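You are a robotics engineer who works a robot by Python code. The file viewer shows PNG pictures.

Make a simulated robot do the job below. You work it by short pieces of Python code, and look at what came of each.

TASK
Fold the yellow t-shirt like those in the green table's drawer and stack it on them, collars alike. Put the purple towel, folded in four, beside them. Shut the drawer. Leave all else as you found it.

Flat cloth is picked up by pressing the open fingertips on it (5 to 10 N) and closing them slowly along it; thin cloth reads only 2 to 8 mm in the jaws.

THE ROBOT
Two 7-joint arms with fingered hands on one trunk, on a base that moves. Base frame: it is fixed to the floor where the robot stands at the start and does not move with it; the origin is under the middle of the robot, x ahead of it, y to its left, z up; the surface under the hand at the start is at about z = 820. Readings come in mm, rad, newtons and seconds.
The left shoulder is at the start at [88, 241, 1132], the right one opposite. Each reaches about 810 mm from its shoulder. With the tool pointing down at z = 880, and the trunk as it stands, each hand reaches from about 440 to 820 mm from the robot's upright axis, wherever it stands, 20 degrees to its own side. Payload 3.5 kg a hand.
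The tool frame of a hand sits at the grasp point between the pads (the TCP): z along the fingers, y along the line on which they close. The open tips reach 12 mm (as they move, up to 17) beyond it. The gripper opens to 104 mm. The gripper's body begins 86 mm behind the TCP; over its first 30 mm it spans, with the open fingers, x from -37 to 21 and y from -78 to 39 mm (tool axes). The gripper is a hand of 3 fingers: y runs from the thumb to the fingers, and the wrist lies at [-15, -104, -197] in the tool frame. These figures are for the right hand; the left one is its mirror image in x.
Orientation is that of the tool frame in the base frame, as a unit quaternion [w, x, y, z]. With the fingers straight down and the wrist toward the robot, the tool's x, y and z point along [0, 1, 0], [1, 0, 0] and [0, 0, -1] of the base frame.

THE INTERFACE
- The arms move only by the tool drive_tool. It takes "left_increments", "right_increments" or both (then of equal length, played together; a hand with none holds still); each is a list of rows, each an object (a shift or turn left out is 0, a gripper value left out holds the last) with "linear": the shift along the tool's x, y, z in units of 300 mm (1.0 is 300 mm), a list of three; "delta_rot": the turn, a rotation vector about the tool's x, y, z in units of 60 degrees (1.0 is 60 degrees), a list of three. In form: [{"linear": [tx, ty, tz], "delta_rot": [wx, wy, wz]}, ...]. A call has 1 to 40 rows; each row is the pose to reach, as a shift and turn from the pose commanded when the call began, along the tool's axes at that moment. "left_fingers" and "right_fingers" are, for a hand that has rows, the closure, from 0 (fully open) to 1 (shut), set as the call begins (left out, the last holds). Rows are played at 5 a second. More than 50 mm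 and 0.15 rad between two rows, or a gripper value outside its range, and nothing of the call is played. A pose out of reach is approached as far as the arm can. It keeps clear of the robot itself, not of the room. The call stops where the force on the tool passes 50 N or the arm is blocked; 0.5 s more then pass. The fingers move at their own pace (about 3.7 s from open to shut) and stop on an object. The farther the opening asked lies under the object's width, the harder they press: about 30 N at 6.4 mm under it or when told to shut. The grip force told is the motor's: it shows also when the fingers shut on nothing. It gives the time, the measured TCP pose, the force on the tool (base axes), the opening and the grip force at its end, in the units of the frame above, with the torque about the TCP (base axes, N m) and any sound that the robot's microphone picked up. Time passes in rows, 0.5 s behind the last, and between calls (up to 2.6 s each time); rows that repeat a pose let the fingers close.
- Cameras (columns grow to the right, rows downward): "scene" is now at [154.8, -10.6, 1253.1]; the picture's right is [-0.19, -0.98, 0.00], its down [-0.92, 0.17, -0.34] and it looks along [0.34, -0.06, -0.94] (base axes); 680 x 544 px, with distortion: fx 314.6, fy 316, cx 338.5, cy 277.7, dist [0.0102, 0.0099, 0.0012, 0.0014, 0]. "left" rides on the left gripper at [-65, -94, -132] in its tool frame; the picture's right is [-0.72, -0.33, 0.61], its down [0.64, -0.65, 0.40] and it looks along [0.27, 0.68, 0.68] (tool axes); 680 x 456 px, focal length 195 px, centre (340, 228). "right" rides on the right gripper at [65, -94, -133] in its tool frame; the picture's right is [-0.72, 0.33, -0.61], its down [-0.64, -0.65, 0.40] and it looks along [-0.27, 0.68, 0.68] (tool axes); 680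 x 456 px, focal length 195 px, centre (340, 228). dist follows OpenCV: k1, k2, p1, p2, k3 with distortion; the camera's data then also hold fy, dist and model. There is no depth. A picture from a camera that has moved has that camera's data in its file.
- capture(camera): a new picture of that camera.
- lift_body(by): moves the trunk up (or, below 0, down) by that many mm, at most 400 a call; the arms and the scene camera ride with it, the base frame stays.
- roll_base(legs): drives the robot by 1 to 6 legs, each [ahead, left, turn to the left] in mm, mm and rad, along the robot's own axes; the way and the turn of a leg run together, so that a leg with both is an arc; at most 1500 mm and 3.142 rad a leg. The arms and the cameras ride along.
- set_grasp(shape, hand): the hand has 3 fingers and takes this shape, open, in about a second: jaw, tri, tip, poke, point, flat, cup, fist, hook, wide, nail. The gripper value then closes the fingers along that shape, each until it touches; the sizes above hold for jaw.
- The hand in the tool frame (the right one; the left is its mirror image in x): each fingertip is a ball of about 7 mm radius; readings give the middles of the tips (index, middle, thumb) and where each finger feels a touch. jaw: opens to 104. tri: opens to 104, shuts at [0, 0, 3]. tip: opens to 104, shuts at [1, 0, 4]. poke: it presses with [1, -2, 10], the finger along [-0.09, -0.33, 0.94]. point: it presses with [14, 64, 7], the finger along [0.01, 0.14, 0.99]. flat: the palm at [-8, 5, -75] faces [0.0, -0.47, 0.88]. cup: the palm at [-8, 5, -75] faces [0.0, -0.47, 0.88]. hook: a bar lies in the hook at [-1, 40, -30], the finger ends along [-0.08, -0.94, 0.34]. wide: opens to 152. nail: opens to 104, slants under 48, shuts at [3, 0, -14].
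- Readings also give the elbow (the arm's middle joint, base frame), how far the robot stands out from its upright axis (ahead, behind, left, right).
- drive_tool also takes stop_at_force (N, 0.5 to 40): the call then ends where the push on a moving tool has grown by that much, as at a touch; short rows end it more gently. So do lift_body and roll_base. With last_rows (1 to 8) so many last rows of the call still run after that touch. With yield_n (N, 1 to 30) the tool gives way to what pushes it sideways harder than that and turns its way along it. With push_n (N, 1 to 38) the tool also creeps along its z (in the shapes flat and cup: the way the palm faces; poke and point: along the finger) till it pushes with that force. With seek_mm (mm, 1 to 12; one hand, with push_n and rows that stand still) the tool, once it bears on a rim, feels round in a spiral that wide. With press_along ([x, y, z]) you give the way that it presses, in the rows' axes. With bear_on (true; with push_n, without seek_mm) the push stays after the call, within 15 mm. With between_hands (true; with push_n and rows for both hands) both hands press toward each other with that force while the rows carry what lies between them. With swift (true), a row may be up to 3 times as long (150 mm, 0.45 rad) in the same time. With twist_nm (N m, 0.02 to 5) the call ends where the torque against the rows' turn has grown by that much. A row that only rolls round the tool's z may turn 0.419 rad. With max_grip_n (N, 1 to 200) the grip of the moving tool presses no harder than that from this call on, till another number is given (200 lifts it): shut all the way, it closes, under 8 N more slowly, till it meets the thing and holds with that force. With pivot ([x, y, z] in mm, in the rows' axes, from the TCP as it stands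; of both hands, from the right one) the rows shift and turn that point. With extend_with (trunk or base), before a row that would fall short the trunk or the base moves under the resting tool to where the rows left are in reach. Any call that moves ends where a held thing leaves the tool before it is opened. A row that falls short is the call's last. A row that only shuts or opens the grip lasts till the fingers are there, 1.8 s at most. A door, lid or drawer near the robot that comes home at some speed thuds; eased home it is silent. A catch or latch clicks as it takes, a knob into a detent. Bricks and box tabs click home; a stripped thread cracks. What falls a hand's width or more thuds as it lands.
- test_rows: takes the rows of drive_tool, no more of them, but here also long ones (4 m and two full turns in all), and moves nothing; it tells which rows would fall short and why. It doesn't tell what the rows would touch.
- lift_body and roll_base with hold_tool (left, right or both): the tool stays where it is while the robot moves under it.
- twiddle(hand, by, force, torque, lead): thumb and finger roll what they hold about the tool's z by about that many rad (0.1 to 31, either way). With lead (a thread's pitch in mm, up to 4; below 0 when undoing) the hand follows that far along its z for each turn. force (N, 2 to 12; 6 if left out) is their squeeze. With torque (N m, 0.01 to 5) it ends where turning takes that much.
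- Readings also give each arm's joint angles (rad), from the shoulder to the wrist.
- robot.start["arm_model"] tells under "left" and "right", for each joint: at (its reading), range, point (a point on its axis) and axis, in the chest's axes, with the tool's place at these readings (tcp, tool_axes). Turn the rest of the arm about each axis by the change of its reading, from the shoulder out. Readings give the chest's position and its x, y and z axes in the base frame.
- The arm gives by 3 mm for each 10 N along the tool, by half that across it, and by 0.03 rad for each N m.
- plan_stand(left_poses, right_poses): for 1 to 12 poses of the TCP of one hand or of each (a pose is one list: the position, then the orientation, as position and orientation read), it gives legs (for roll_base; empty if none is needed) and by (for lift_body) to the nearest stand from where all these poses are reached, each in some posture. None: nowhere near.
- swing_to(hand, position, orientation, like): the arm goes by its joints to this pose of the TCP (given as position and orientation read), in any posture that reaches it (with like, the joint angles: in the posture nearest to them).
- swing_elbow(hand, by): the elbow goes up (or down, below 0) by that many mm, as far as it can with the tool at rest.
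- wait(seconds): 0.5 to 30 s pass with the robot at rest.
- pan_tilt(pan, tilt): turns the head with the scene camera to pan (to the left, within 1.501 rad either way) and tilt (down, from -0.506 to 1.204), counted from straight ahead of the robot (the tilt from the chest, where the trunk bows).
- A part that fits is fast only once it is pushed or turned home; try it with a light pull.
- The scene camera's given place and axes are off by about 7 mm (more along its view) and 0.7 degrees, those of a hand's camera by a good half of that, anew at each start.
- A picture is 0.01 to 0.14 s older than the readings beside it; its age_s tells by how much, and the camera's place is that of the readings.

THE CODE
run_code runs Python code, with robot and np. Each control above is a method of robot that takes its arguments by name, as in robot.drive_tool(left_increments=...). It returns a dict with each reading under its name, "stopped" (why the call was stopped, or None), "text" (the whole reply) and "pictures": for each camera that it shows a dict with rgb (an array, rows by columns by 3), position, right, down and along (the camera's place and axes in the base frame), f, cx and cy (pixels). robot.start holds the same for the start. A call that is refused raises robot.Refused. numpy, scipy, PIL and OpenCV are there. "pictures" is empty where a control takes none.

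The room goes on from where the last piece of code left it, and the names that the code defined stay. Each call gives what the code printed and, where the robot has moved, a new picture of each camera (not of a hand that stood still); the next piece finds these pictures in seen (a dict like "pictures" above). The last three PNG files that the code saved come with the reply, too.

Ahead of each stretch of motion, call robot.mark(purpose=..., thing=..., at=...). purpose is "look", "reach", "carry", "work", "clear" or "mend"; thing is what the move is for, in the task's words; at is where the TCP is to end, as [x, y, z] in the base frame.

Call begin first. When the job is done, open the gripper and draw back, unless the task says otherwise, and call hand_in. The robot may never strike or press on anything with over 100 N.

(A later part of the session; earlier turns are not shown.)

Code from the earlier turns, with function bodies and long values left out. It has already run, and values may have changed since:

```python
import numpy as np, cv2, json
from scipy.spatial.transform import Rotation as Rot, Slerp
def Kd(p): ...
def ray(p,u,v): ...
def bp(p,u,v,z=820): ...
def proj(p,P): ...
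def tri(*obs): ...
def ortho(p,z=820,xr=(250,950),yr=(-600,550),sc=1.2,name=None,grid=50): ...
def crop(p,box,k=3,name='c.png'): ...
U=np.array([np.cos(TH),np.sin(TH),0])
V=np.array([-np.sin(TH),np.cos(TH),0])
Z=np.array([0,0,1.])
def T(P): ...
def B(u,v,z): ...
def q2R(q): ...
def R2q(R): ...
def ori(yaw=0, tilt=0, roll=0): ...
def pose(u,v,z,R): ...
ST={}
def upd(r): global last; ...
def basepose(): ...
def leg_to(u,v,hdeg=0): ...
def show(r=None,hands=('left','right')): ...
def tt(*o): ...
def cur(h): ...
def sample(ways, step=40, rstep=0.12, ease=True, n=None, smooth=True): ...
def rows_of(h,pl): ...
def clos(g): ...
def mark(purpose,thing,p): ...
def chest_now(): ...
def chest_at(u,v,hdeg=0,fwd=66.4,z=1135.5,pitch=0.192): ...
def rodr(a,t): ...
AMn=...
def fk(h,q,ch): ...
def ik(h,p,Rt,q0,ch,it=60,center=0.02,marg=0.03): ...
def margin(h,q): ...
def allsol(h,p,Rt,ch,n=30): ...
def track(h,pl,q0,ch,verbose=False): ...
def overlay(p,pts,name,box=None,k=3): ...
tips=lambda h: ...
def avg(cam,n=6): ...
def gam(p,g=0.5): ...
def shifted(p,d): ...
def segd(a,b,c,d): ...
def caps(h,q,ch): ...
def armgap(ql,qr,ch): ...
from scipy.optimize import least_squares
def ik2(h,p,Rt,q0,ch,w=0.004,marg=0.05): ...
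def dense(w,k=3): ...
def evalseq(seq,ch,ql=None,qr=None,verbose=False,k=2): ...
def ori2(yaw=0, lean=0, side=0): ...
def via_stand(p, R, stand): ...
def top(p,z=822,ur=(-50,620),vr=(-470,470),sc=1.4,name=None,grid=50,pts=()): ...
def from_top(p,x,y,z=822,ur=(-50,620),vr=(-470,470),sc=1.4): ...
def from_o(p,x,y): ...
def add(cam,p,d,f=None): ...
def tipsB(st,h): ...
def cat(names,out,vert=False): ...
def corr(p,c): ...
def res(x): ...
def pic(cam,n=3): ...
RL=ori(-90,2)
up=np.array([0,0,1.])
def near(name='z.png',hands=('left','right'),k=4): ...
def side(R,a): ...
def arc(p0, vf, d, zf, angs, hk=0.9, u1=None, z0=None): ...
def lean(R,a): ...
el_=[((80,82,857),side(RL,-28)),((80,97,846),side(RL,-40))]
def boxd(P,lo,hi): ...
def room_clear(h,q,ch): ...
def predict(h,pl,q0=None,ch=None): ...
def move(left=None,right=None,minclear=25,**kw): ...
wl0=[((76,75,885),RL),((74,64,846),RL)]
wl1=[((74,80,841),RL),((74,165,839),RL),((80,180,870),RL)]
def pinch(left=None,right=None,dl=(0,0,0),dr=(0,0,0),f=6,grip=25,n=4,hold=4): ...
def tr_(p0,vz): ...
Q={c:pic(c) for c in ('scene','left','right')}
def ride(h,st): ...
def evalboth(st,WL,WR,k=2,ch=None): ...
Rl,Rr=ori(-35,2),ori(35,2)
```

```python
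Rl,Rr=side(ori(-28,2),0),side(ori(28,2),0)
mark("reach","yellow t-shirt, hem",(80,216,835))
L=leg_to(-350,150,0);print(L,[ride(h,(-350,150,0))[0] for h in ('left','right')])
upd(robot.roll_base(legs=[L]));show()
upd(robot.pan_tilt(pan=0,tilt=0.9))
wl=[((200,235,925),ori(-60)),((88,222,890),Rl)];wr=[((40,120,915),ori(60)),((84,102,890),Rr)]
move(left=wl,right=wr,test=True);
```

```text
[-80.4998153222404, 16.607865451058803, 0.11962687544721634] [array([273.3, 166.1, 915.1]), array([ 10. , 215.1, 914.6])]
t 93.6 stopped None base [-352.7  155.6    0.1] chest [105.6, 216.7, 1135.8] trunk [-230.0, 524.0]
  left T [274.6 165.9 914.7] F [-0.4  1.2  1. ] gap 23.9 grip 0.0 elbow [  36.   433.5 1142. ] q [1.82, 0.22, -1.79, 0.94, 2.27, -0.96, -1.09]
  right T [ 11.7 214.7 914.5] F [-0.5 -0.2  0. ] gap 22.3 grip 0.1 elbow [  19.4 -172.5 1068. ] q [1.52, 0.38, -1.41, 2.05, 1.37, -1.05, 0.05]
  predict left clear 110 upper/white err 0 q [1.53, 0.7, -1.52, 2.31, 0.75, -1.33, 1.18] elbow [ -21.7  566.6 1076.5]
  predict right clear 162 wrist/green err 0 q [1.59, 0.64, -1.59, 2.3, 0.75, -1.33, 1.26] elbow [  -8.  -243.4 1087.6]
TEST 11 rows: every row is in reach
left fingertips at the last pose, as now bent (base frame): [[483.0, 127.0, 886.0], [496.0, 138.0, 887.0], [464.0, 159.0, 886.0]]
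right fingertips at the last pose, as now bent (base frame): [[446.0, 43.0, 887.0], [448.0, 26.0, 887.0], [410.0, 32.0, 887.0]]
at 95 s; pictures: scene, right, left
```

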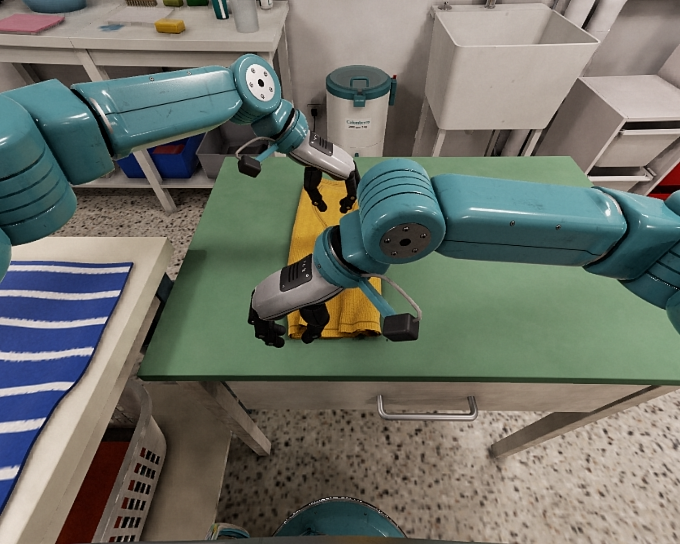

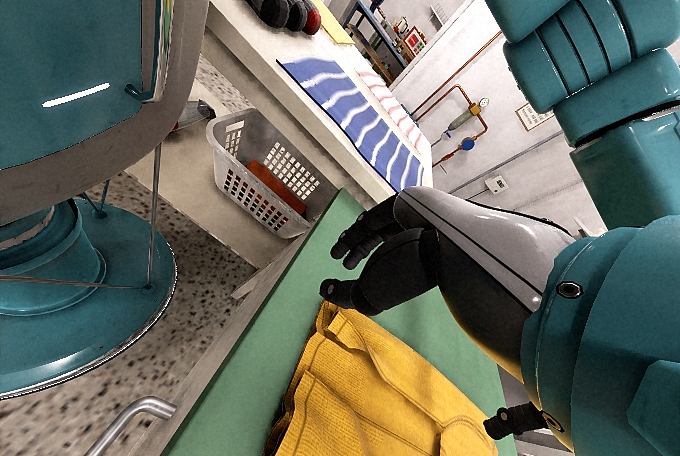

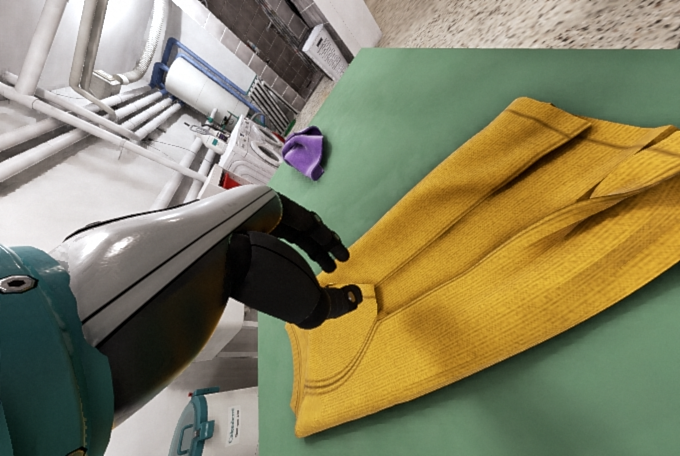

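```python
wl=[((200,235,925),ori(-60)),((90,222,880),Rl)];wr=[((40,120,910),ori(60)),((84,104,880),Rr)]
move(left=wl,right=wr,lf=clos(40),rf=clos(40))
def views(name='d.png',cams=('scene','left','right'),**kw):
    global Q
    Q={c:pic(c) for c in ('scene','left','right')}
    for c in cams: top(Q[c],name=c+'_.png',**kw)
    cat([c+'_.png' for c in cams],name)
views(z=828,vr=(30,300),ur=(20,520),sc=1.7)
```

```text
t 97.5 stopped None base [-353.1  155.8    0.1] chest [104.8, 217.4, 1136.2] trunk [-230.0, 524.0]
  left T [ 90.1 222.  880.6] F [ 0.3  0.2 -0.8] gap 40.9 grip 0.0 elbow [  -6.1  540.5 1193. ] q [2.05, 0.59, -2.11, 2.3, 0.73, -0.99, 1.57]
  right T [ 83.5 104.1 880.2] F [-0.2  0.3  0.3] gap 39.7 grip 0.1 elbow [ -17.9 -238.8 1040. ] q [1.39, 0.62, -1.41, 2.29, 0.68, -1.43, 1.14]
  extra {"left joints allow a turn about the tool's z of": [0.698, -1.745], "right joints allow a turn about the tool's z of": [1.745, -4.014]}
at 98 s; pictures: scene, right, left, d.png
```

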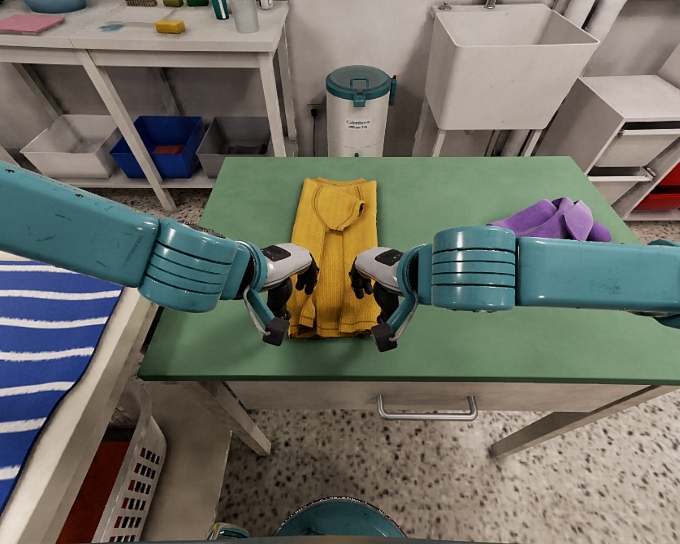

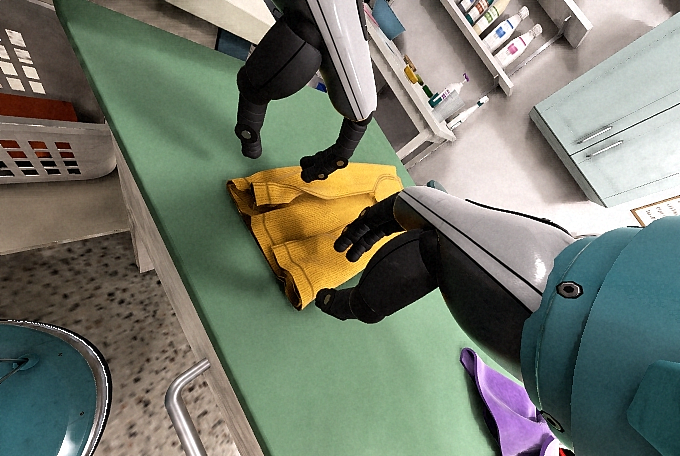

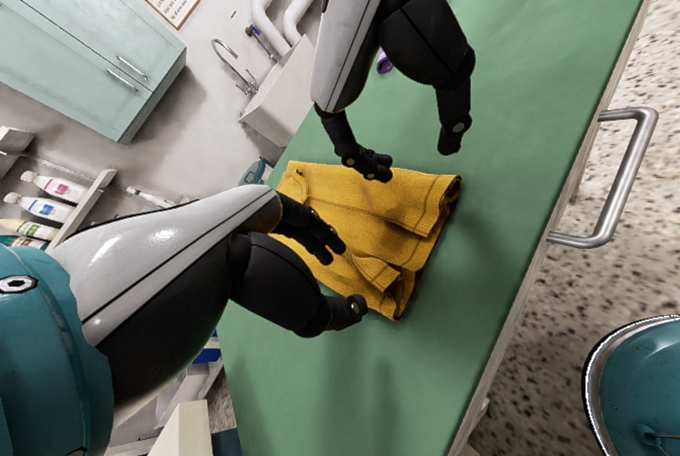

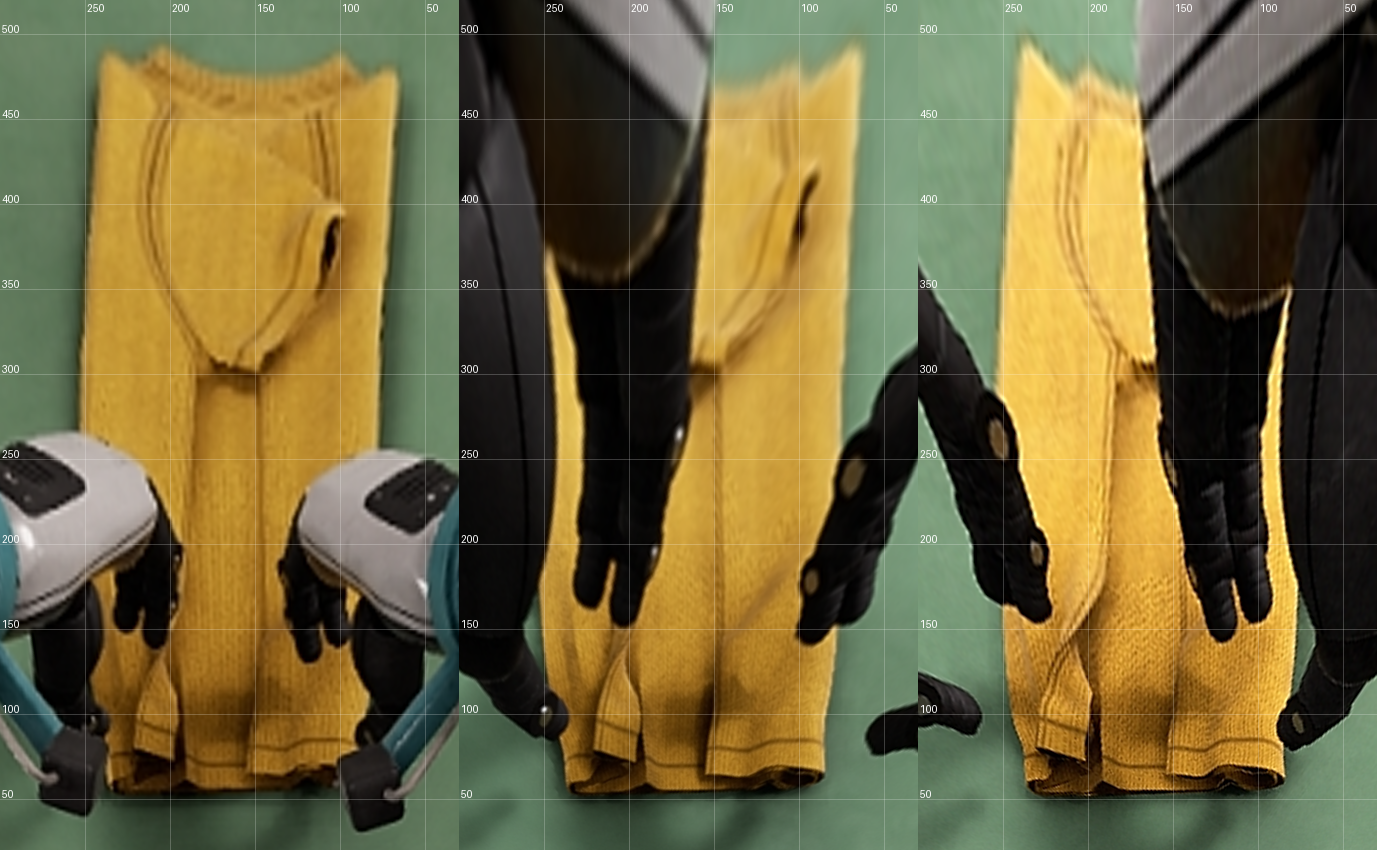

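```python
crop(gam(Q['right'],.7),(215,155,335,315),6,'a.png');crop(gam(Q['left'],.7),(335,165,470,325),6,'b.png');cat(['a.png','b.png'],'c.png')
tt((Q['right'],252,185),(Q['left'],383,291));tt((Q['right'],256,206),(Q['left'],400,273))
```

```text
[ 71.1 218.9 841.7] [0.1, 0.1]
[ 67.1 197.5 836.6] [0.2, 0.2]
at 98 s; pictures: c.png
```

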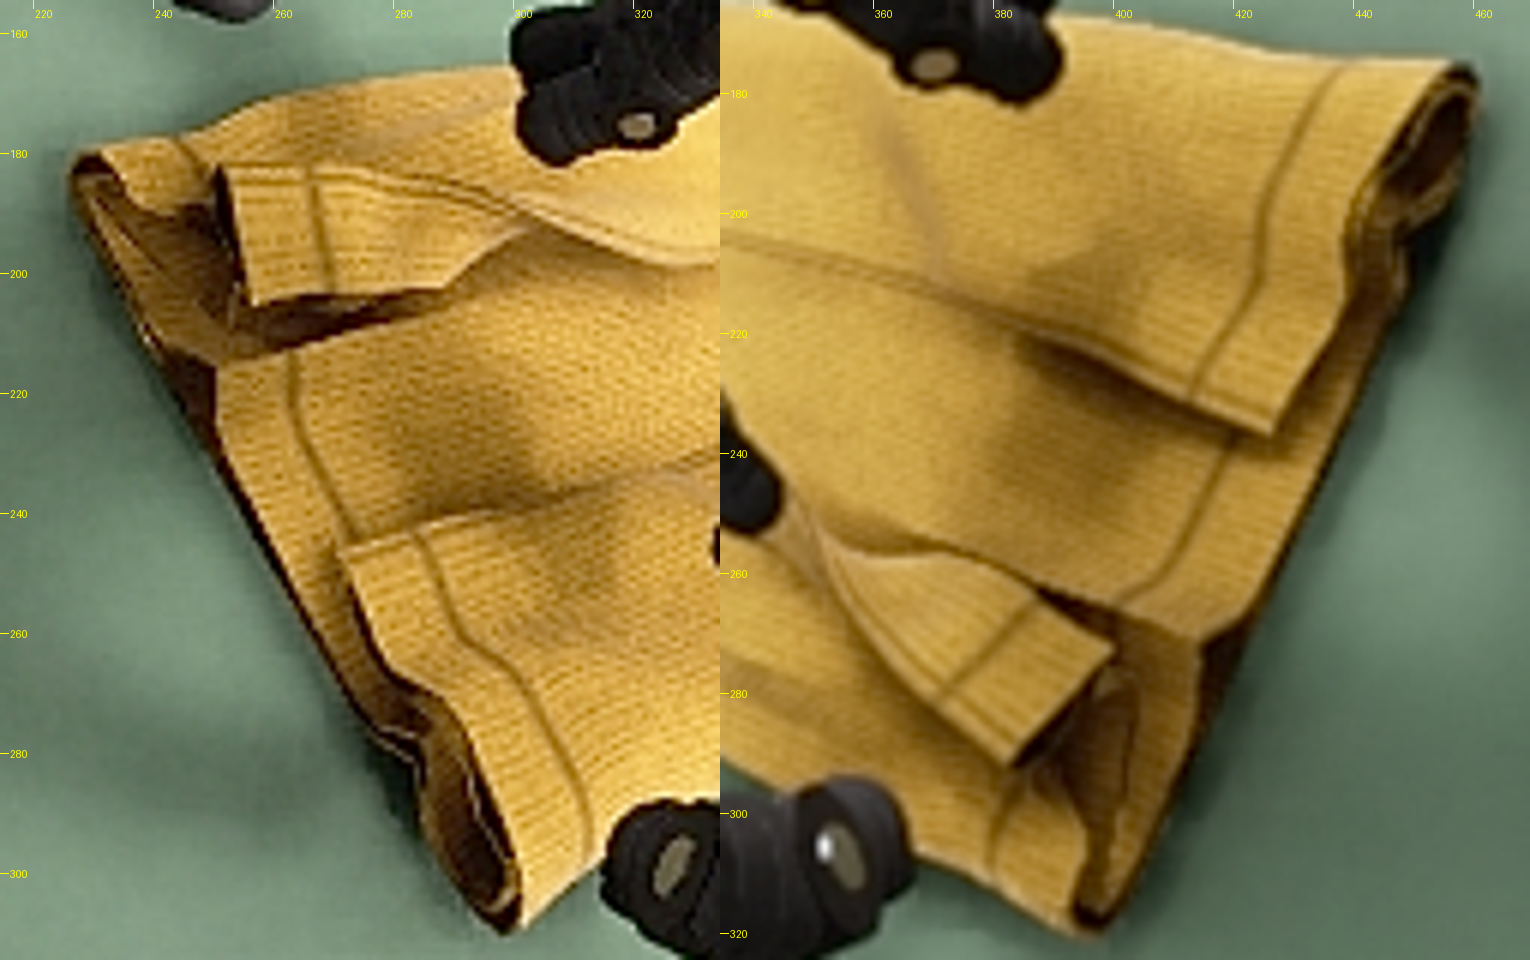

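```python
def Tv(vec): vec=np.array(vec);return np.array([vec@U,vec@V,vec@Z])
def at_tip(h,i,p,R): return np.array(p,float)-Tv(R.apply(ST[h+'_fingertips'][i]))
Rt=ori(-28,17)
w=[(at_tip('left',2,q,Rt),Rt) for q in [(77,238,858),(77,236,841.5),(77,215,841),(77,190,839),(77,166,838),(72,175,860)]]
w.append(((86,216,866),Rl))
mark("mend","yellow t-shirt, curled hem corner",w[-2][0])
move(left=w,right=[((84,80,880),None)]+[(None,None)]*5+[((82,104,866),Rr)],step=14,rstep=0.1)
views(z=828,vr=(30,300),ur=(20,520),sc=1.7)
crop(gam(Q['right'],.7),(215,155,335,335),5,'a.png');crop(gam(Q['left'],.7),(335,165,470,345),5,'b.png');cat(['a.png','b.png'],'c.png')
```

```text
predict left clear 15 upper/white err 1 q [1.47, 0.68, -1.56, 2.29, 0.67, -1.31, 1.2] elbow [ -22.1  560.8 1060.9]
Traceback (most recent call last):
  File "code60", line 8, in <module>
    move(left=w,right=[((84,80,880),None)]+[(None,None)]*5+[((82,104,866),Rr)],step=14,rstep=0.1)
    ~~~~^^^^^^^^^^^^^^^^^^^^^^^^^^^^^^^^^^^^^^^^^^^^^^^^^^^^^^^^^^^^^^^^^^^^^^^^^^^^^^^^^^^^^^^^^
  File "code41", line 32, in move
    if best[0]<minclear and not kw.get('test'): raise RuntimeError('arm too near the furniture: %s %.0f %s'%(h,*best))
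                                                ^^^^^^^^^^^^^^^^^^^^^^^^^^^^^^^^^^^^^^^^^^^^^^^^^^^^^^^^^^^^^^^^^^^^^^
RuntimeError: arm too near the furniture: left 15 upper/white
at 98 s; pictures: none, as the robot has not moved
```

```python
def ik2(h,p,Rt,q0,ch,w=0.004,marg=0.05,c=3.):
    m=AMn[h];P=B(*p);Rm=Rt.as_matrix();lo=m['rng'][:,0]+marg;hi=m['rng'][:,1]-marg;mid=(lo+hi)/2;half=(hi-lo)/2
    q0=np.clip(np.array(q0,float),lo+1e-4,hi-1e-4)
    def f(q):
        x,R,pts,axs=fk(h,q,ch);f.J=np.vstack([np.cross(axs,x-pts).T/300,axs.T,w*np.eye(7),np.diag(w*c*5*((q-mid)/half)**4/half)])
        return np.r_[(x-P)/300,Rot.from_matrix(R@Rm.T).as_rotvec(),w*(q-q0),w*c*((q-mid)/half)**5]
    def jac(q): f(q);return f.J
    q=least_squares(f,q0,jac,bounds=(lo,hi),max_nfev=60,xtol=1e-4,ftol=1e-5).x
    x,R,pts,axs=fk(h,q,ch)
    return q,float(np.linalg.norm(P-x)),float(Rot.from_matrix(Rm@R.T).magnitude()),T(pts[3])
def predict(h,pl,q0=None,ch=None,c=0.0):
    ch=ch or chest_now();q=np.array(ST[h+'_joint angles'] if q0 is None else q0);best=(1e9,'');err=0;els=[]
    for p,R in pl:
        q,e,er,el=ik2(h,p,R,q,ch,w=0.01,marg=0.01,c=c);cl=room_clear(h,q,ch);err=max(err,e);els.append(el)
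        if cl[0]<best[0]:best=cl
    return best,err,q,np.array(els)
c1=chest_at(-272.9,116.2,14.1);c2=chest_at(-353,155.8,0.1)
for c in (0,0.3,1):
    print(c,'accident (real <=937)',predict('left',dense([((80,62,862),side(RL,-15))]+el_,3),q0=[1.33,0.26,-1.5,1.89,1.43,-0.74,-0.33],ch=c1,c=c)[3][-1],
     'release (real 1269)',predict('left',dense([((80,100,848),side(RL,-23.5)),((80,125,852),side(RL,-16)),((84,142,885),side(RL,-8)),((90,145,935),RL)],3),q0=[1.71,0.35,-2.04,1.91,2.66,-0.18,-1.4],ch=c1,c=c)[3][-1],
     'sweep (real 1173)',predict('left',dense([((90,145,935),RL)]+wl0+wl1,3),q0=[2.29,0.22,-2.13,1.99,2.41,-0.39,-0.69],ch=c1,c=c)[3][-1],
     'last (real 1193)',predict('left',dense([((274.6,166,915),lean(ori(-88.5,2.5),6)),((200,235,925),ori(-60)),((90,222,880),Rl)],5),q0=[1.82,0.22,-1.79,0.94,2.27,-0.96,-1.09],ch=c2,c=c)[3][-1])
    print('   now',predict('left',sample({'left':w},14,.1)['left'],c=c)[0])
```

```text
0 accident (real <=937) [-89.  517.5 919.9] release (real 1269) [  -4.9  455.9 1290.9] sweep (real 1173) [   8.2  498.7 1230.1] last (real 1193) [  -7.9  538.3 1197.7]
   now (np.float64(100.76753971258756), 'wrist/green')
0.3 accident (real <=937) [-89.4 517.1 919.3] release (real 1269) [   1.4  476.2 1267.2] sweep (real 1173) [   7.4  514.3 1208.1] last (real 1193) [  -9.2  550.7 1168.4]
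   now (np.float64(100.46208880433358), 'fore/white')
1 accident (real <=937) [-93.3 513.4 914. ] release (real 1269) [  13.9  517.5 1171. ] sweep (real 1173) [  -7.5  550.2 1091.8] last (real 1193) [ -18.8  566.  1096. ]
   now (np.float64(72.40598368965493), 'upper/white')
at 98 s; pictures: none, as the robot has not moved
```

```python
predict.__defaults__=(None,None,0.6)
mark("mend","yellow t-shirt, curled hem corner",w[-2][0])
move(left=w,right=[((84,80,880),None)]+[(None,None)]*5+[((82,104,866),Rr)],step=14,rstep=0.1)
views(z=828,vr=(30,300),ur=(20,520),sc=1.7)
crop(gam(Q['right'],.7),(215,155,335,335),5,'a.png');crop(gam(Q['left'],.7),(335,165,470,345),5,'b.png');cat(['a.png','b.png'],'c.png')
```

```text
t 101.8 stopped None base [-353.1  155.7    0.1] chest [105.4, 217.1, 1134.5] trunk [-230.0, 524.0]
  left T [ 85.9 216.1 865.7] F [0.6 0.  0. ] gap 41.2 grip 0.0 elbow [  -0.5  537.3 1171. ] q [1.97, 0.58, -2.07, 2.3, 0.69, -1.04, 1.56]
  right T [ 83.  103.3 865.5] F [-0.6  0.3  0.2] gap 39.7 grip 0.0 elbow [ -23.5 -241.  1029. ] q [1.35, 0.63, -1.42, 2.29, 0.64, -1.4, 1.13]
  extra {"left joints allow a turn about the tool's z of": [0.698, -1.745], "right joints allow a turn about the tool's z of": [1.745, -4.014]}
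at 102 s; pictures: scene, right, left, d.png, c.png
```

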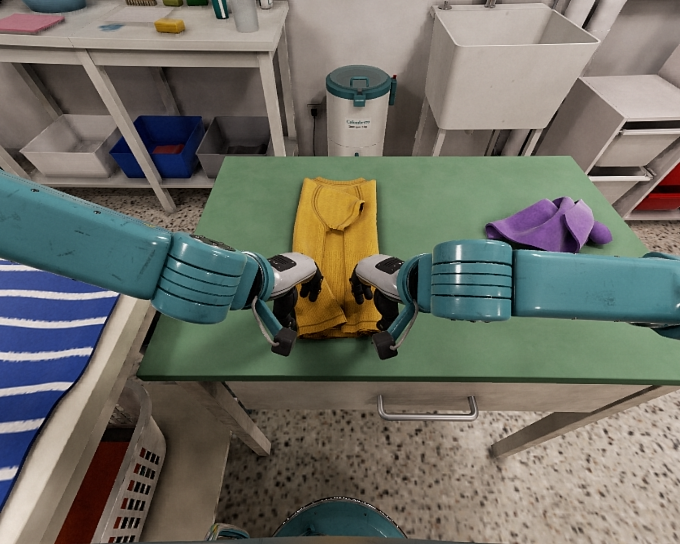

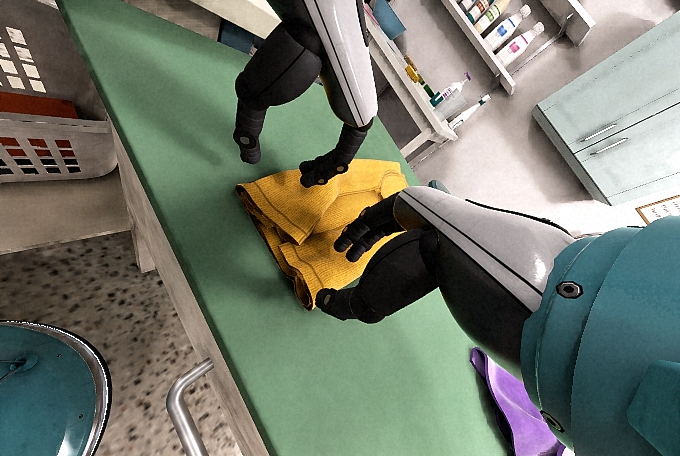

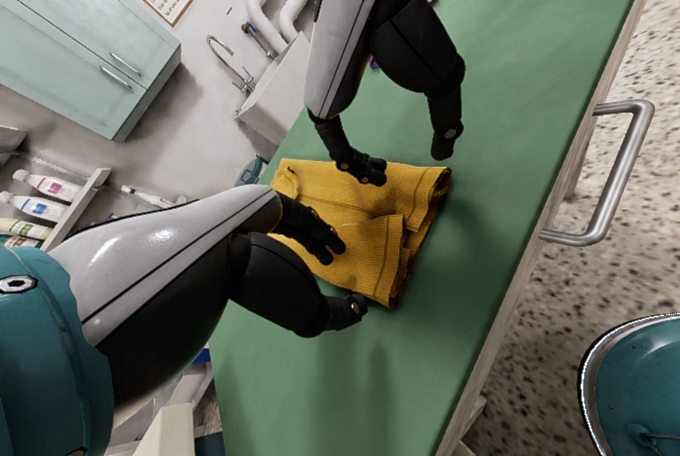

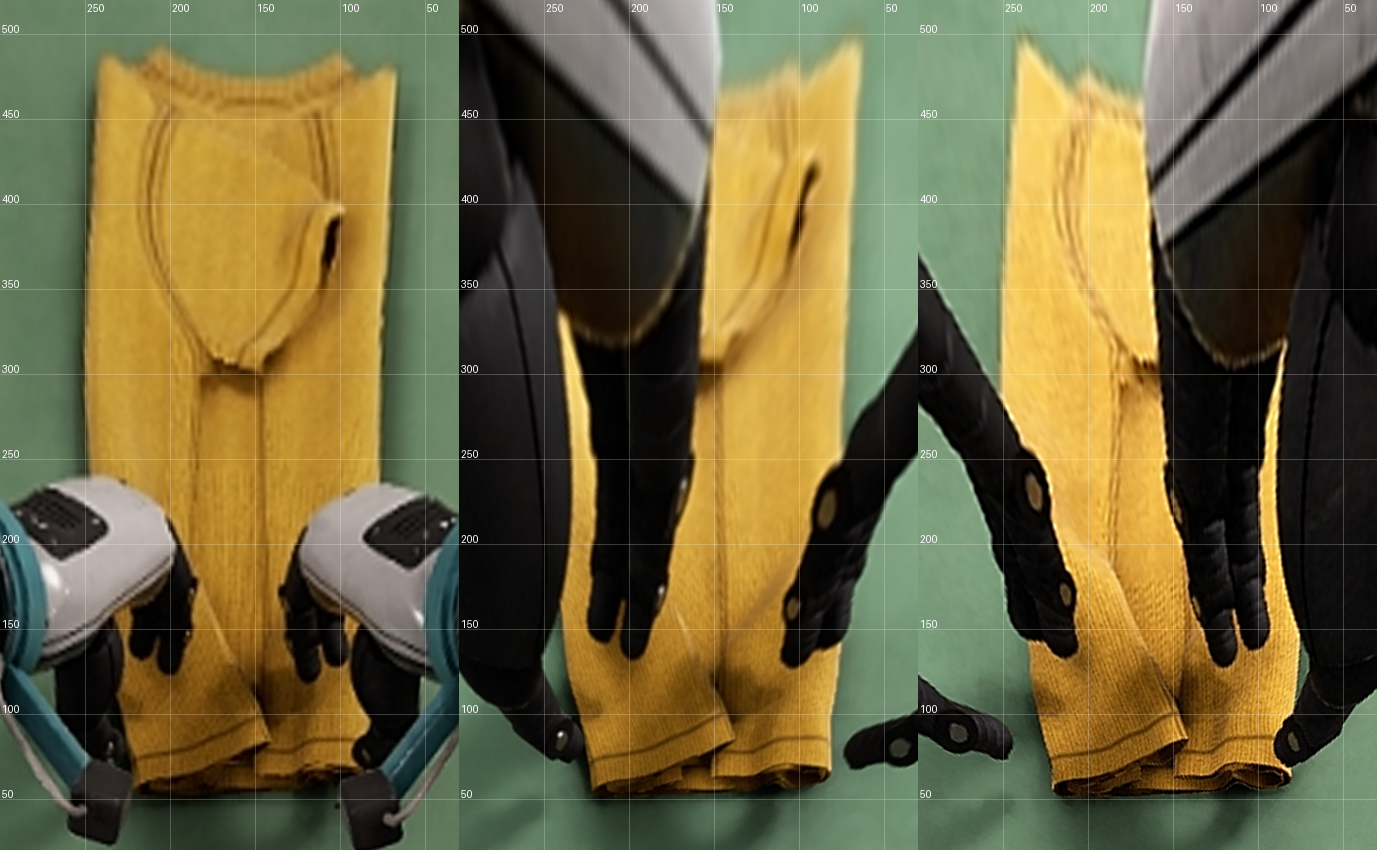

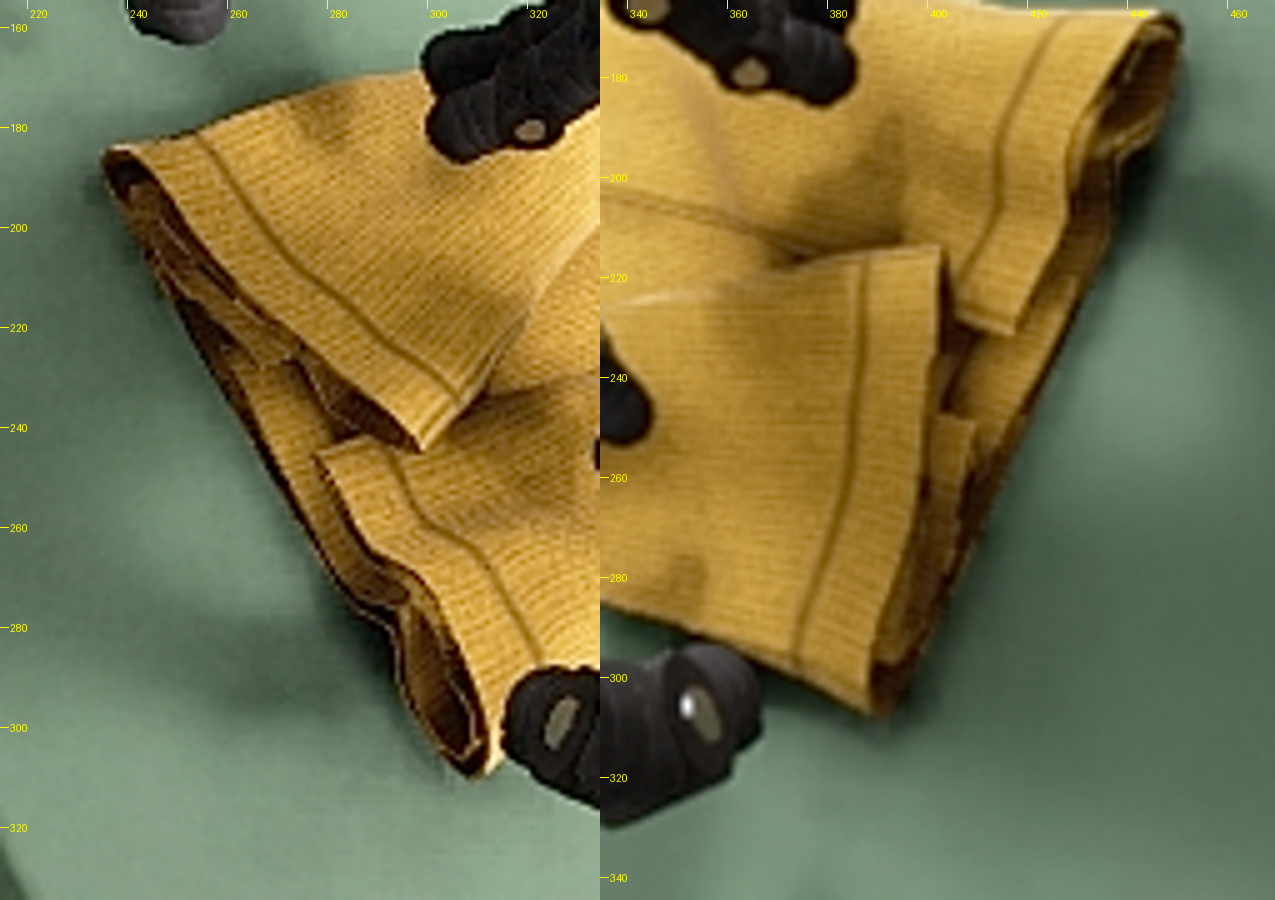

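```python
Rl,Rr=side(ori(-20,2),-7),side(ori(20,2),7)
gl=np.array([84,205,837.]);gr=np.array([84,102,837.])
mark("reach","yellow t-shirt, hem",gl)
move(left=[(gl+3*up,Rl)],right=[(gr+3*up,Rr)],step=14)
mark("work","yellow t-shirt, hem",gl+[13,0,0])
pinch(True,True,(13,-2,0),(13,2,0),f=7,n=6,hold=4);near()
```

```text
t 103.0 stopped None base [-353.1  155.7    0.1] chest [105.1, 217.2, 1135.5] trunk [-230.0, 524.0]
  left T [ 84.6 205.3 840.2] F [0.  1.1 1.7] gap 41.2 grip 0.0 elbow [   1.5  540.3 1130. ] q [1.8, 0.59, -2.04, 2.28, 0.51, -1.11, 1.76]
  right T [ 84.4 102.5 840.7] F [-1.   0.6  0.6] gap 39.7 grip 0.0 elbow [ -41.4 -250.2 1006. ] q [1.23, 0.66, -1.44, 2.29, 0.47, -1.35, 1.3]
  extra {"left joints allow a turn about the tool's z of": [1.047, -1.745], "right joints allow a turn about the tool's z of": [1.571, -4.189]}
t 104.7 stopped None base [-353.1  155.7    0.1] chest [104.4, 217.4, 1135.6] trunk [-230.0, 524.0]
  left T [ 84.2 204.3 836. ] F [-0.2  1.5  7.8] gap 39.4 grip 0.1 elbow [   2.3  538.4 1126. ] q [1.79, 0.58, -2.04, 2.28, 0.5, -1.1, 1.76]
  right T [ 84.3 103.3 835.7] F [-0.7 -0.9  7.5] gap 38.1 grip 0.1 elbow [ -42.7 -249.6 1003. ] q [1.22, 0.66, -1.44, 2.28, 0.45, -1.34, 1.3]
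  extra {'left_mean force': [0.65, 0.78, 3.57], 'right_mean force': [-0.66, -0.29, 4.31], "left joints allow a turn about the tool's z of": [6.283, -1.745], "right joints allow a turn about the tool's z of": [1.571, -4.189]}
t 107.3 stopped None base [-353.1  155.8    0.1] chest [104.5, 217.5, 1135.5] trunk [-230.0, 524.0]
  left T [ 97.1 202.3 835.1] F [-0.1  0.3  5.5] gap 0.0 grip 25.4 elbow [   3.   536.6 1126. ] q [1.79, 0.57, -2.03, 2.23, 0.51, -1.07, 1.74]
  right T [ 97.3 106.  835.6] F [-1.3 -0.2  6.7] gap 0.0 grip 24.7 elbow [ -39.7 -246.3 1004. ] q [1.23, 0.65, -1.43, 2.23, 0.47, -1.32, 1.28]
  extra {'left_mean force': [0.33, -0.08, 6.75], 'right_mean force': [-0.37, 0.56, 6.99], "left joints allow a turn about the tool's z of": [1.047, -1.745], "right joints allow a turn about the tool's z of": [1.745, -4.014]}
at 107 s; pictures: scene, right, left, z.png
```

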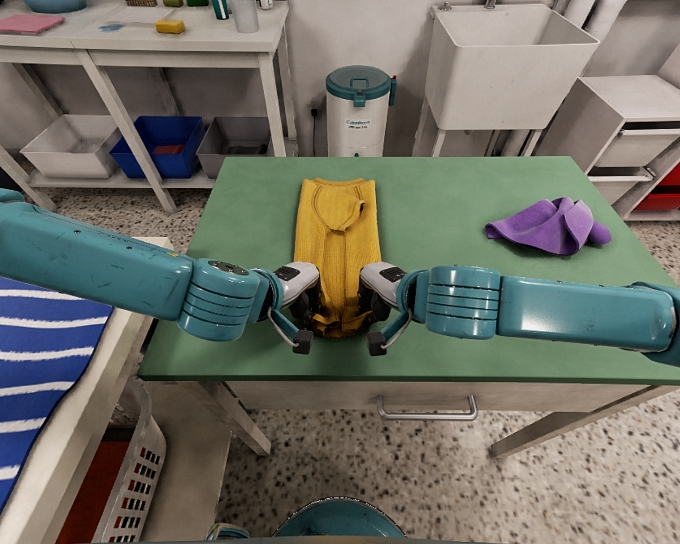

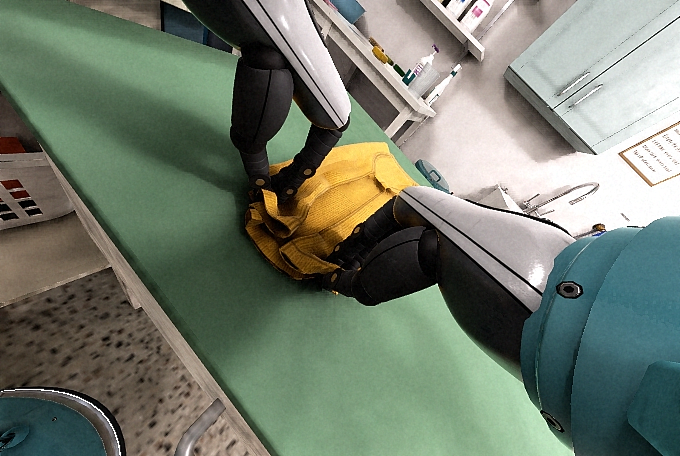

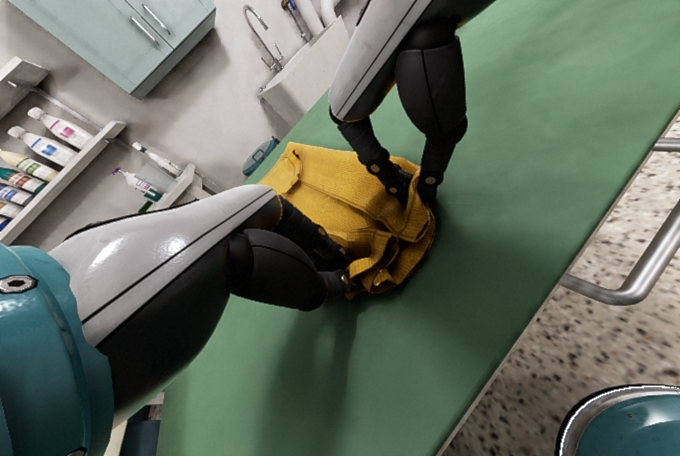

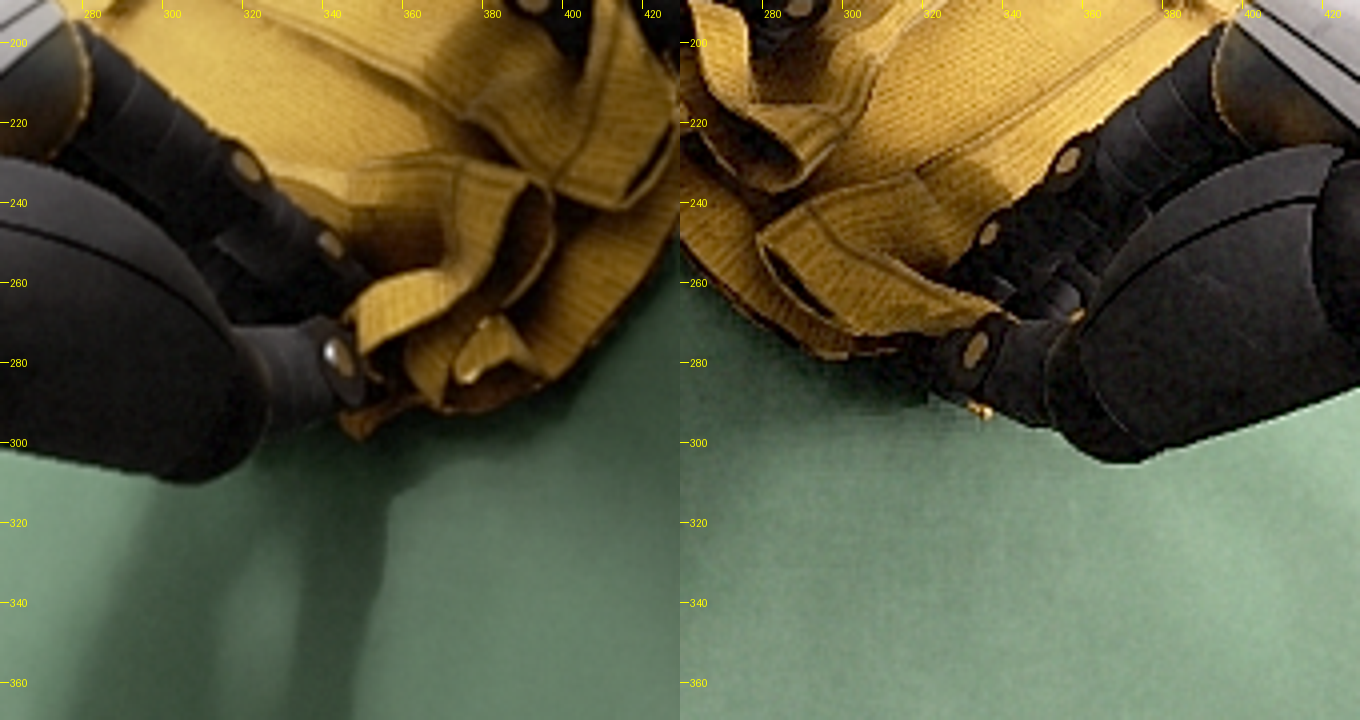

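```python
mark("work","yellow t-shirt, hem up to the collar",(418,218,858))
move(left=[((110,205,865),None),((160,211,918),None),((228,216,965),None)],right=[((110,105,865),None),((160,103,918),None),((228,102,965),None)],step=22)
near();Q={c:pic(c) for c in ('scene','left','right')};crop(Q['scene'],(250,150,430,340),5,'a.png')
```

```text
t 110.0 stopped None base [-353.1  155.8    0.1] chest [105.3, 217.1, 1135.3] trunk [-230.0, 524.0]
  left T [228.6 215.8 962.9] F [-0.4  0.6  0.6] gap 0.0 grip 24.6 elbow [  -4.9  529.2 1209. ] q [2.09, 0.55, -1.94, 1.79, 1.2, -0.82, 1.16]
  right T [229.  101.7 961.5] F [-0.8  0.1  0.1] gap 0.0 grip 24.3 elbow [   5.3 -215.7 1079. ] q [1.54, 0.53, -1.23, 1.79, 0.94, -1.28, 0.91]
  extra {"left joints allow a turn about the tool's z of": [1.92, -2.269], "right joints allow a turn about the tool's z of": [2.269, -1.92]}
at 110 s; pictures: scene, right, left, z.png, a.png
```

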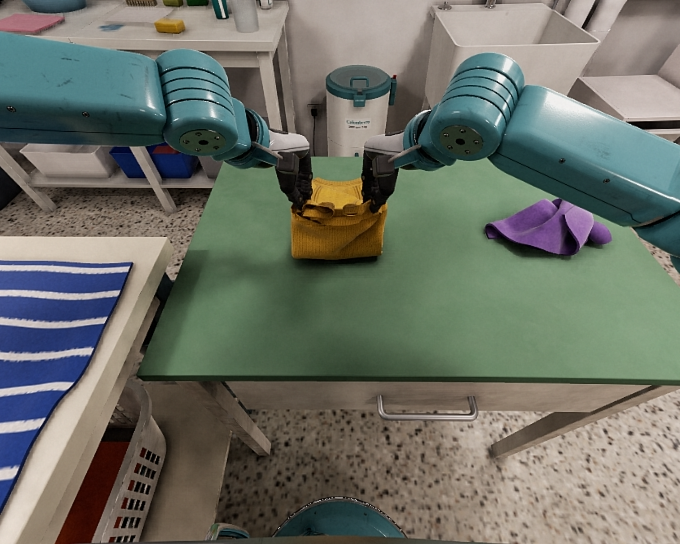

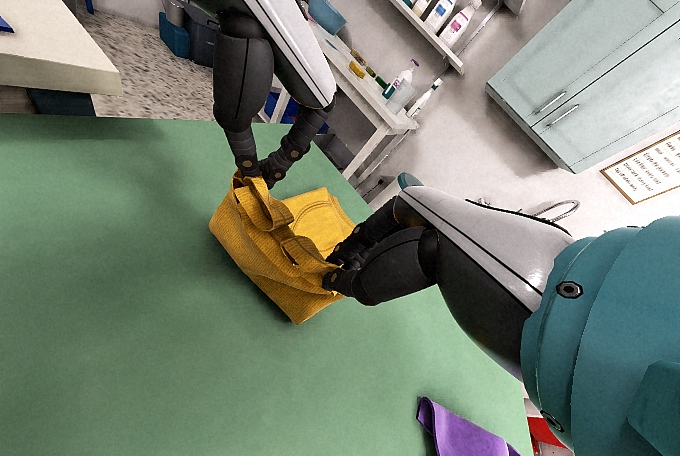

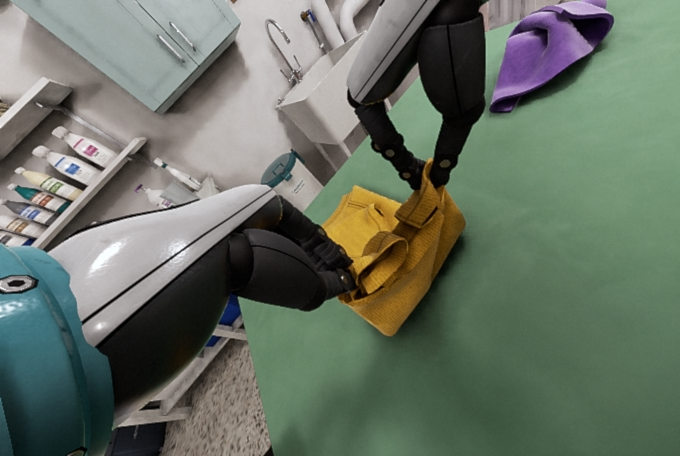

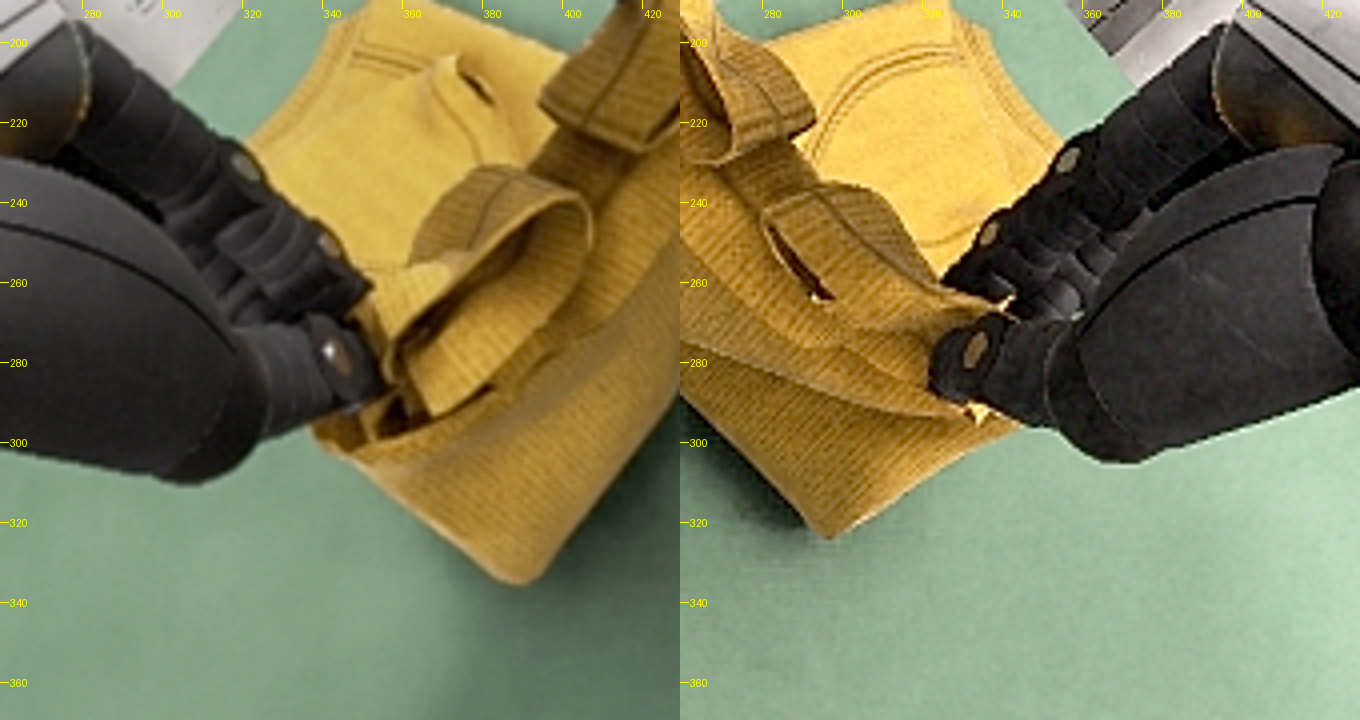

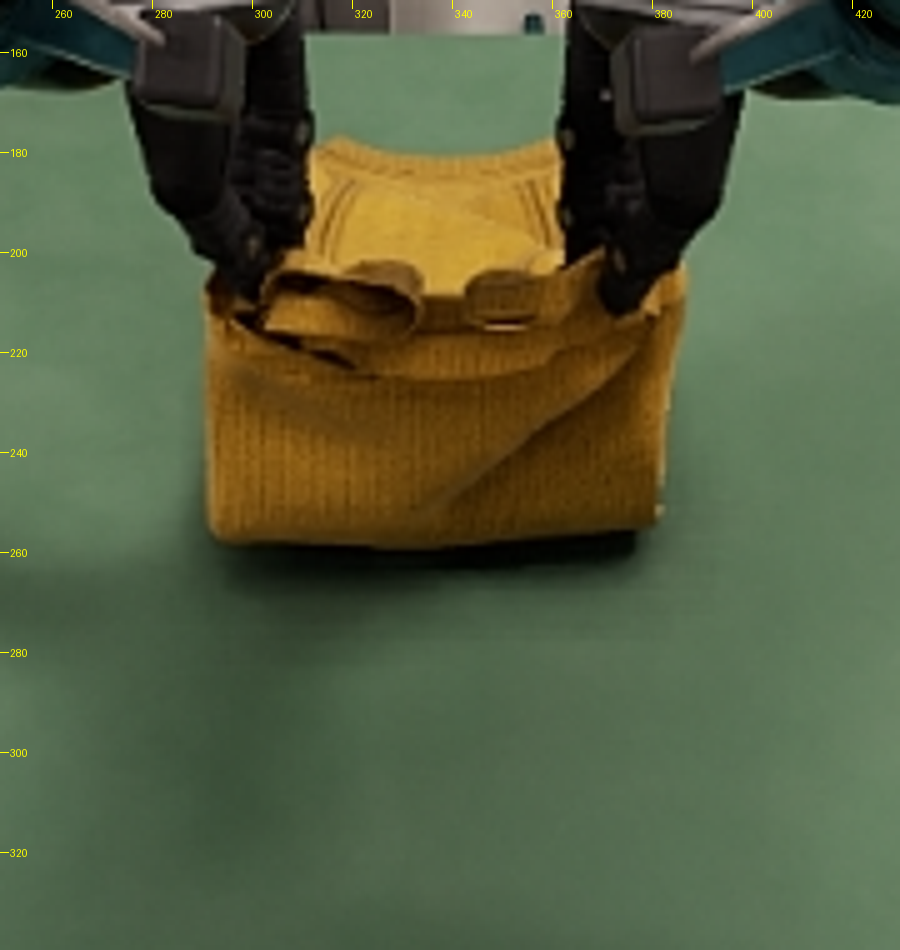

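```python
upd(robot.roll_base(legs=[[78,0,0]]));show()
wl=[((365,222,925),lean(Rl,0)),((412,223,866),lean(Rl,0))];wr=[((365,94,925),lean(Rr,0)),((412,92,866),lean(Rr,0))]
move(left=wl,right=wr,step=20)
near();views(z=835,vr=(30,300),ur=(200,540),sc=1.7)
```

```text
t 111.3 stopped None base [-274.   152.8   -0.2] chest [178.6, 188.4, 1135.2] trunk [-229.0, 525.0]
  left T [307.3 215.9 962.5] F [-0.2 -0.1  0.4] gap 0.0 grip 24.8 elbow [  73.7  528.9 1209. ] q [2.09, 0.55, -1.94, 1.79, 1.2, -0.82, 1.16]
  right T [307.4 101.9 960.8] F [-0.5 -0.3 -0.3] gap 0.0 grip 25.0 elbow [  83.8 -216.  1079. ] q [1.54, 0.53, -1.23, 1.79, 0.94, -1.28, 0.91]
t 113.6 stopped None base [-273.6  152.8   -0.2] chest [178.6, 188.4, 1134.5] trunk [-229.0, 525.0]
  left T [411.5 222.5 866.8] F [-0.4 -0.8  1. ] gap 0.0 grip 25.0 elbow [ 108.1  471.5 1135. ] q [1.81, 0.34, -1.95, 1.19, 1.35, -0.58, 0.76]
  right T [411.6  91.7 865.8] F [-0.9  1.2  0.4] gap 0.0 grip 24.5 elbow [  95.5 -160.9 1044. ] q [1.43, 0.34, -1.25, 1.18, 0.96, -0.94, 0.55]
  extra {"left joints allow a turn about the tool's z of": [0.0, -1.396], "right joints allow a turn about the tool's z of": [1.396, -0.873]}
at 114 s; pictures: scene, right, left, z.png, d.png
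```

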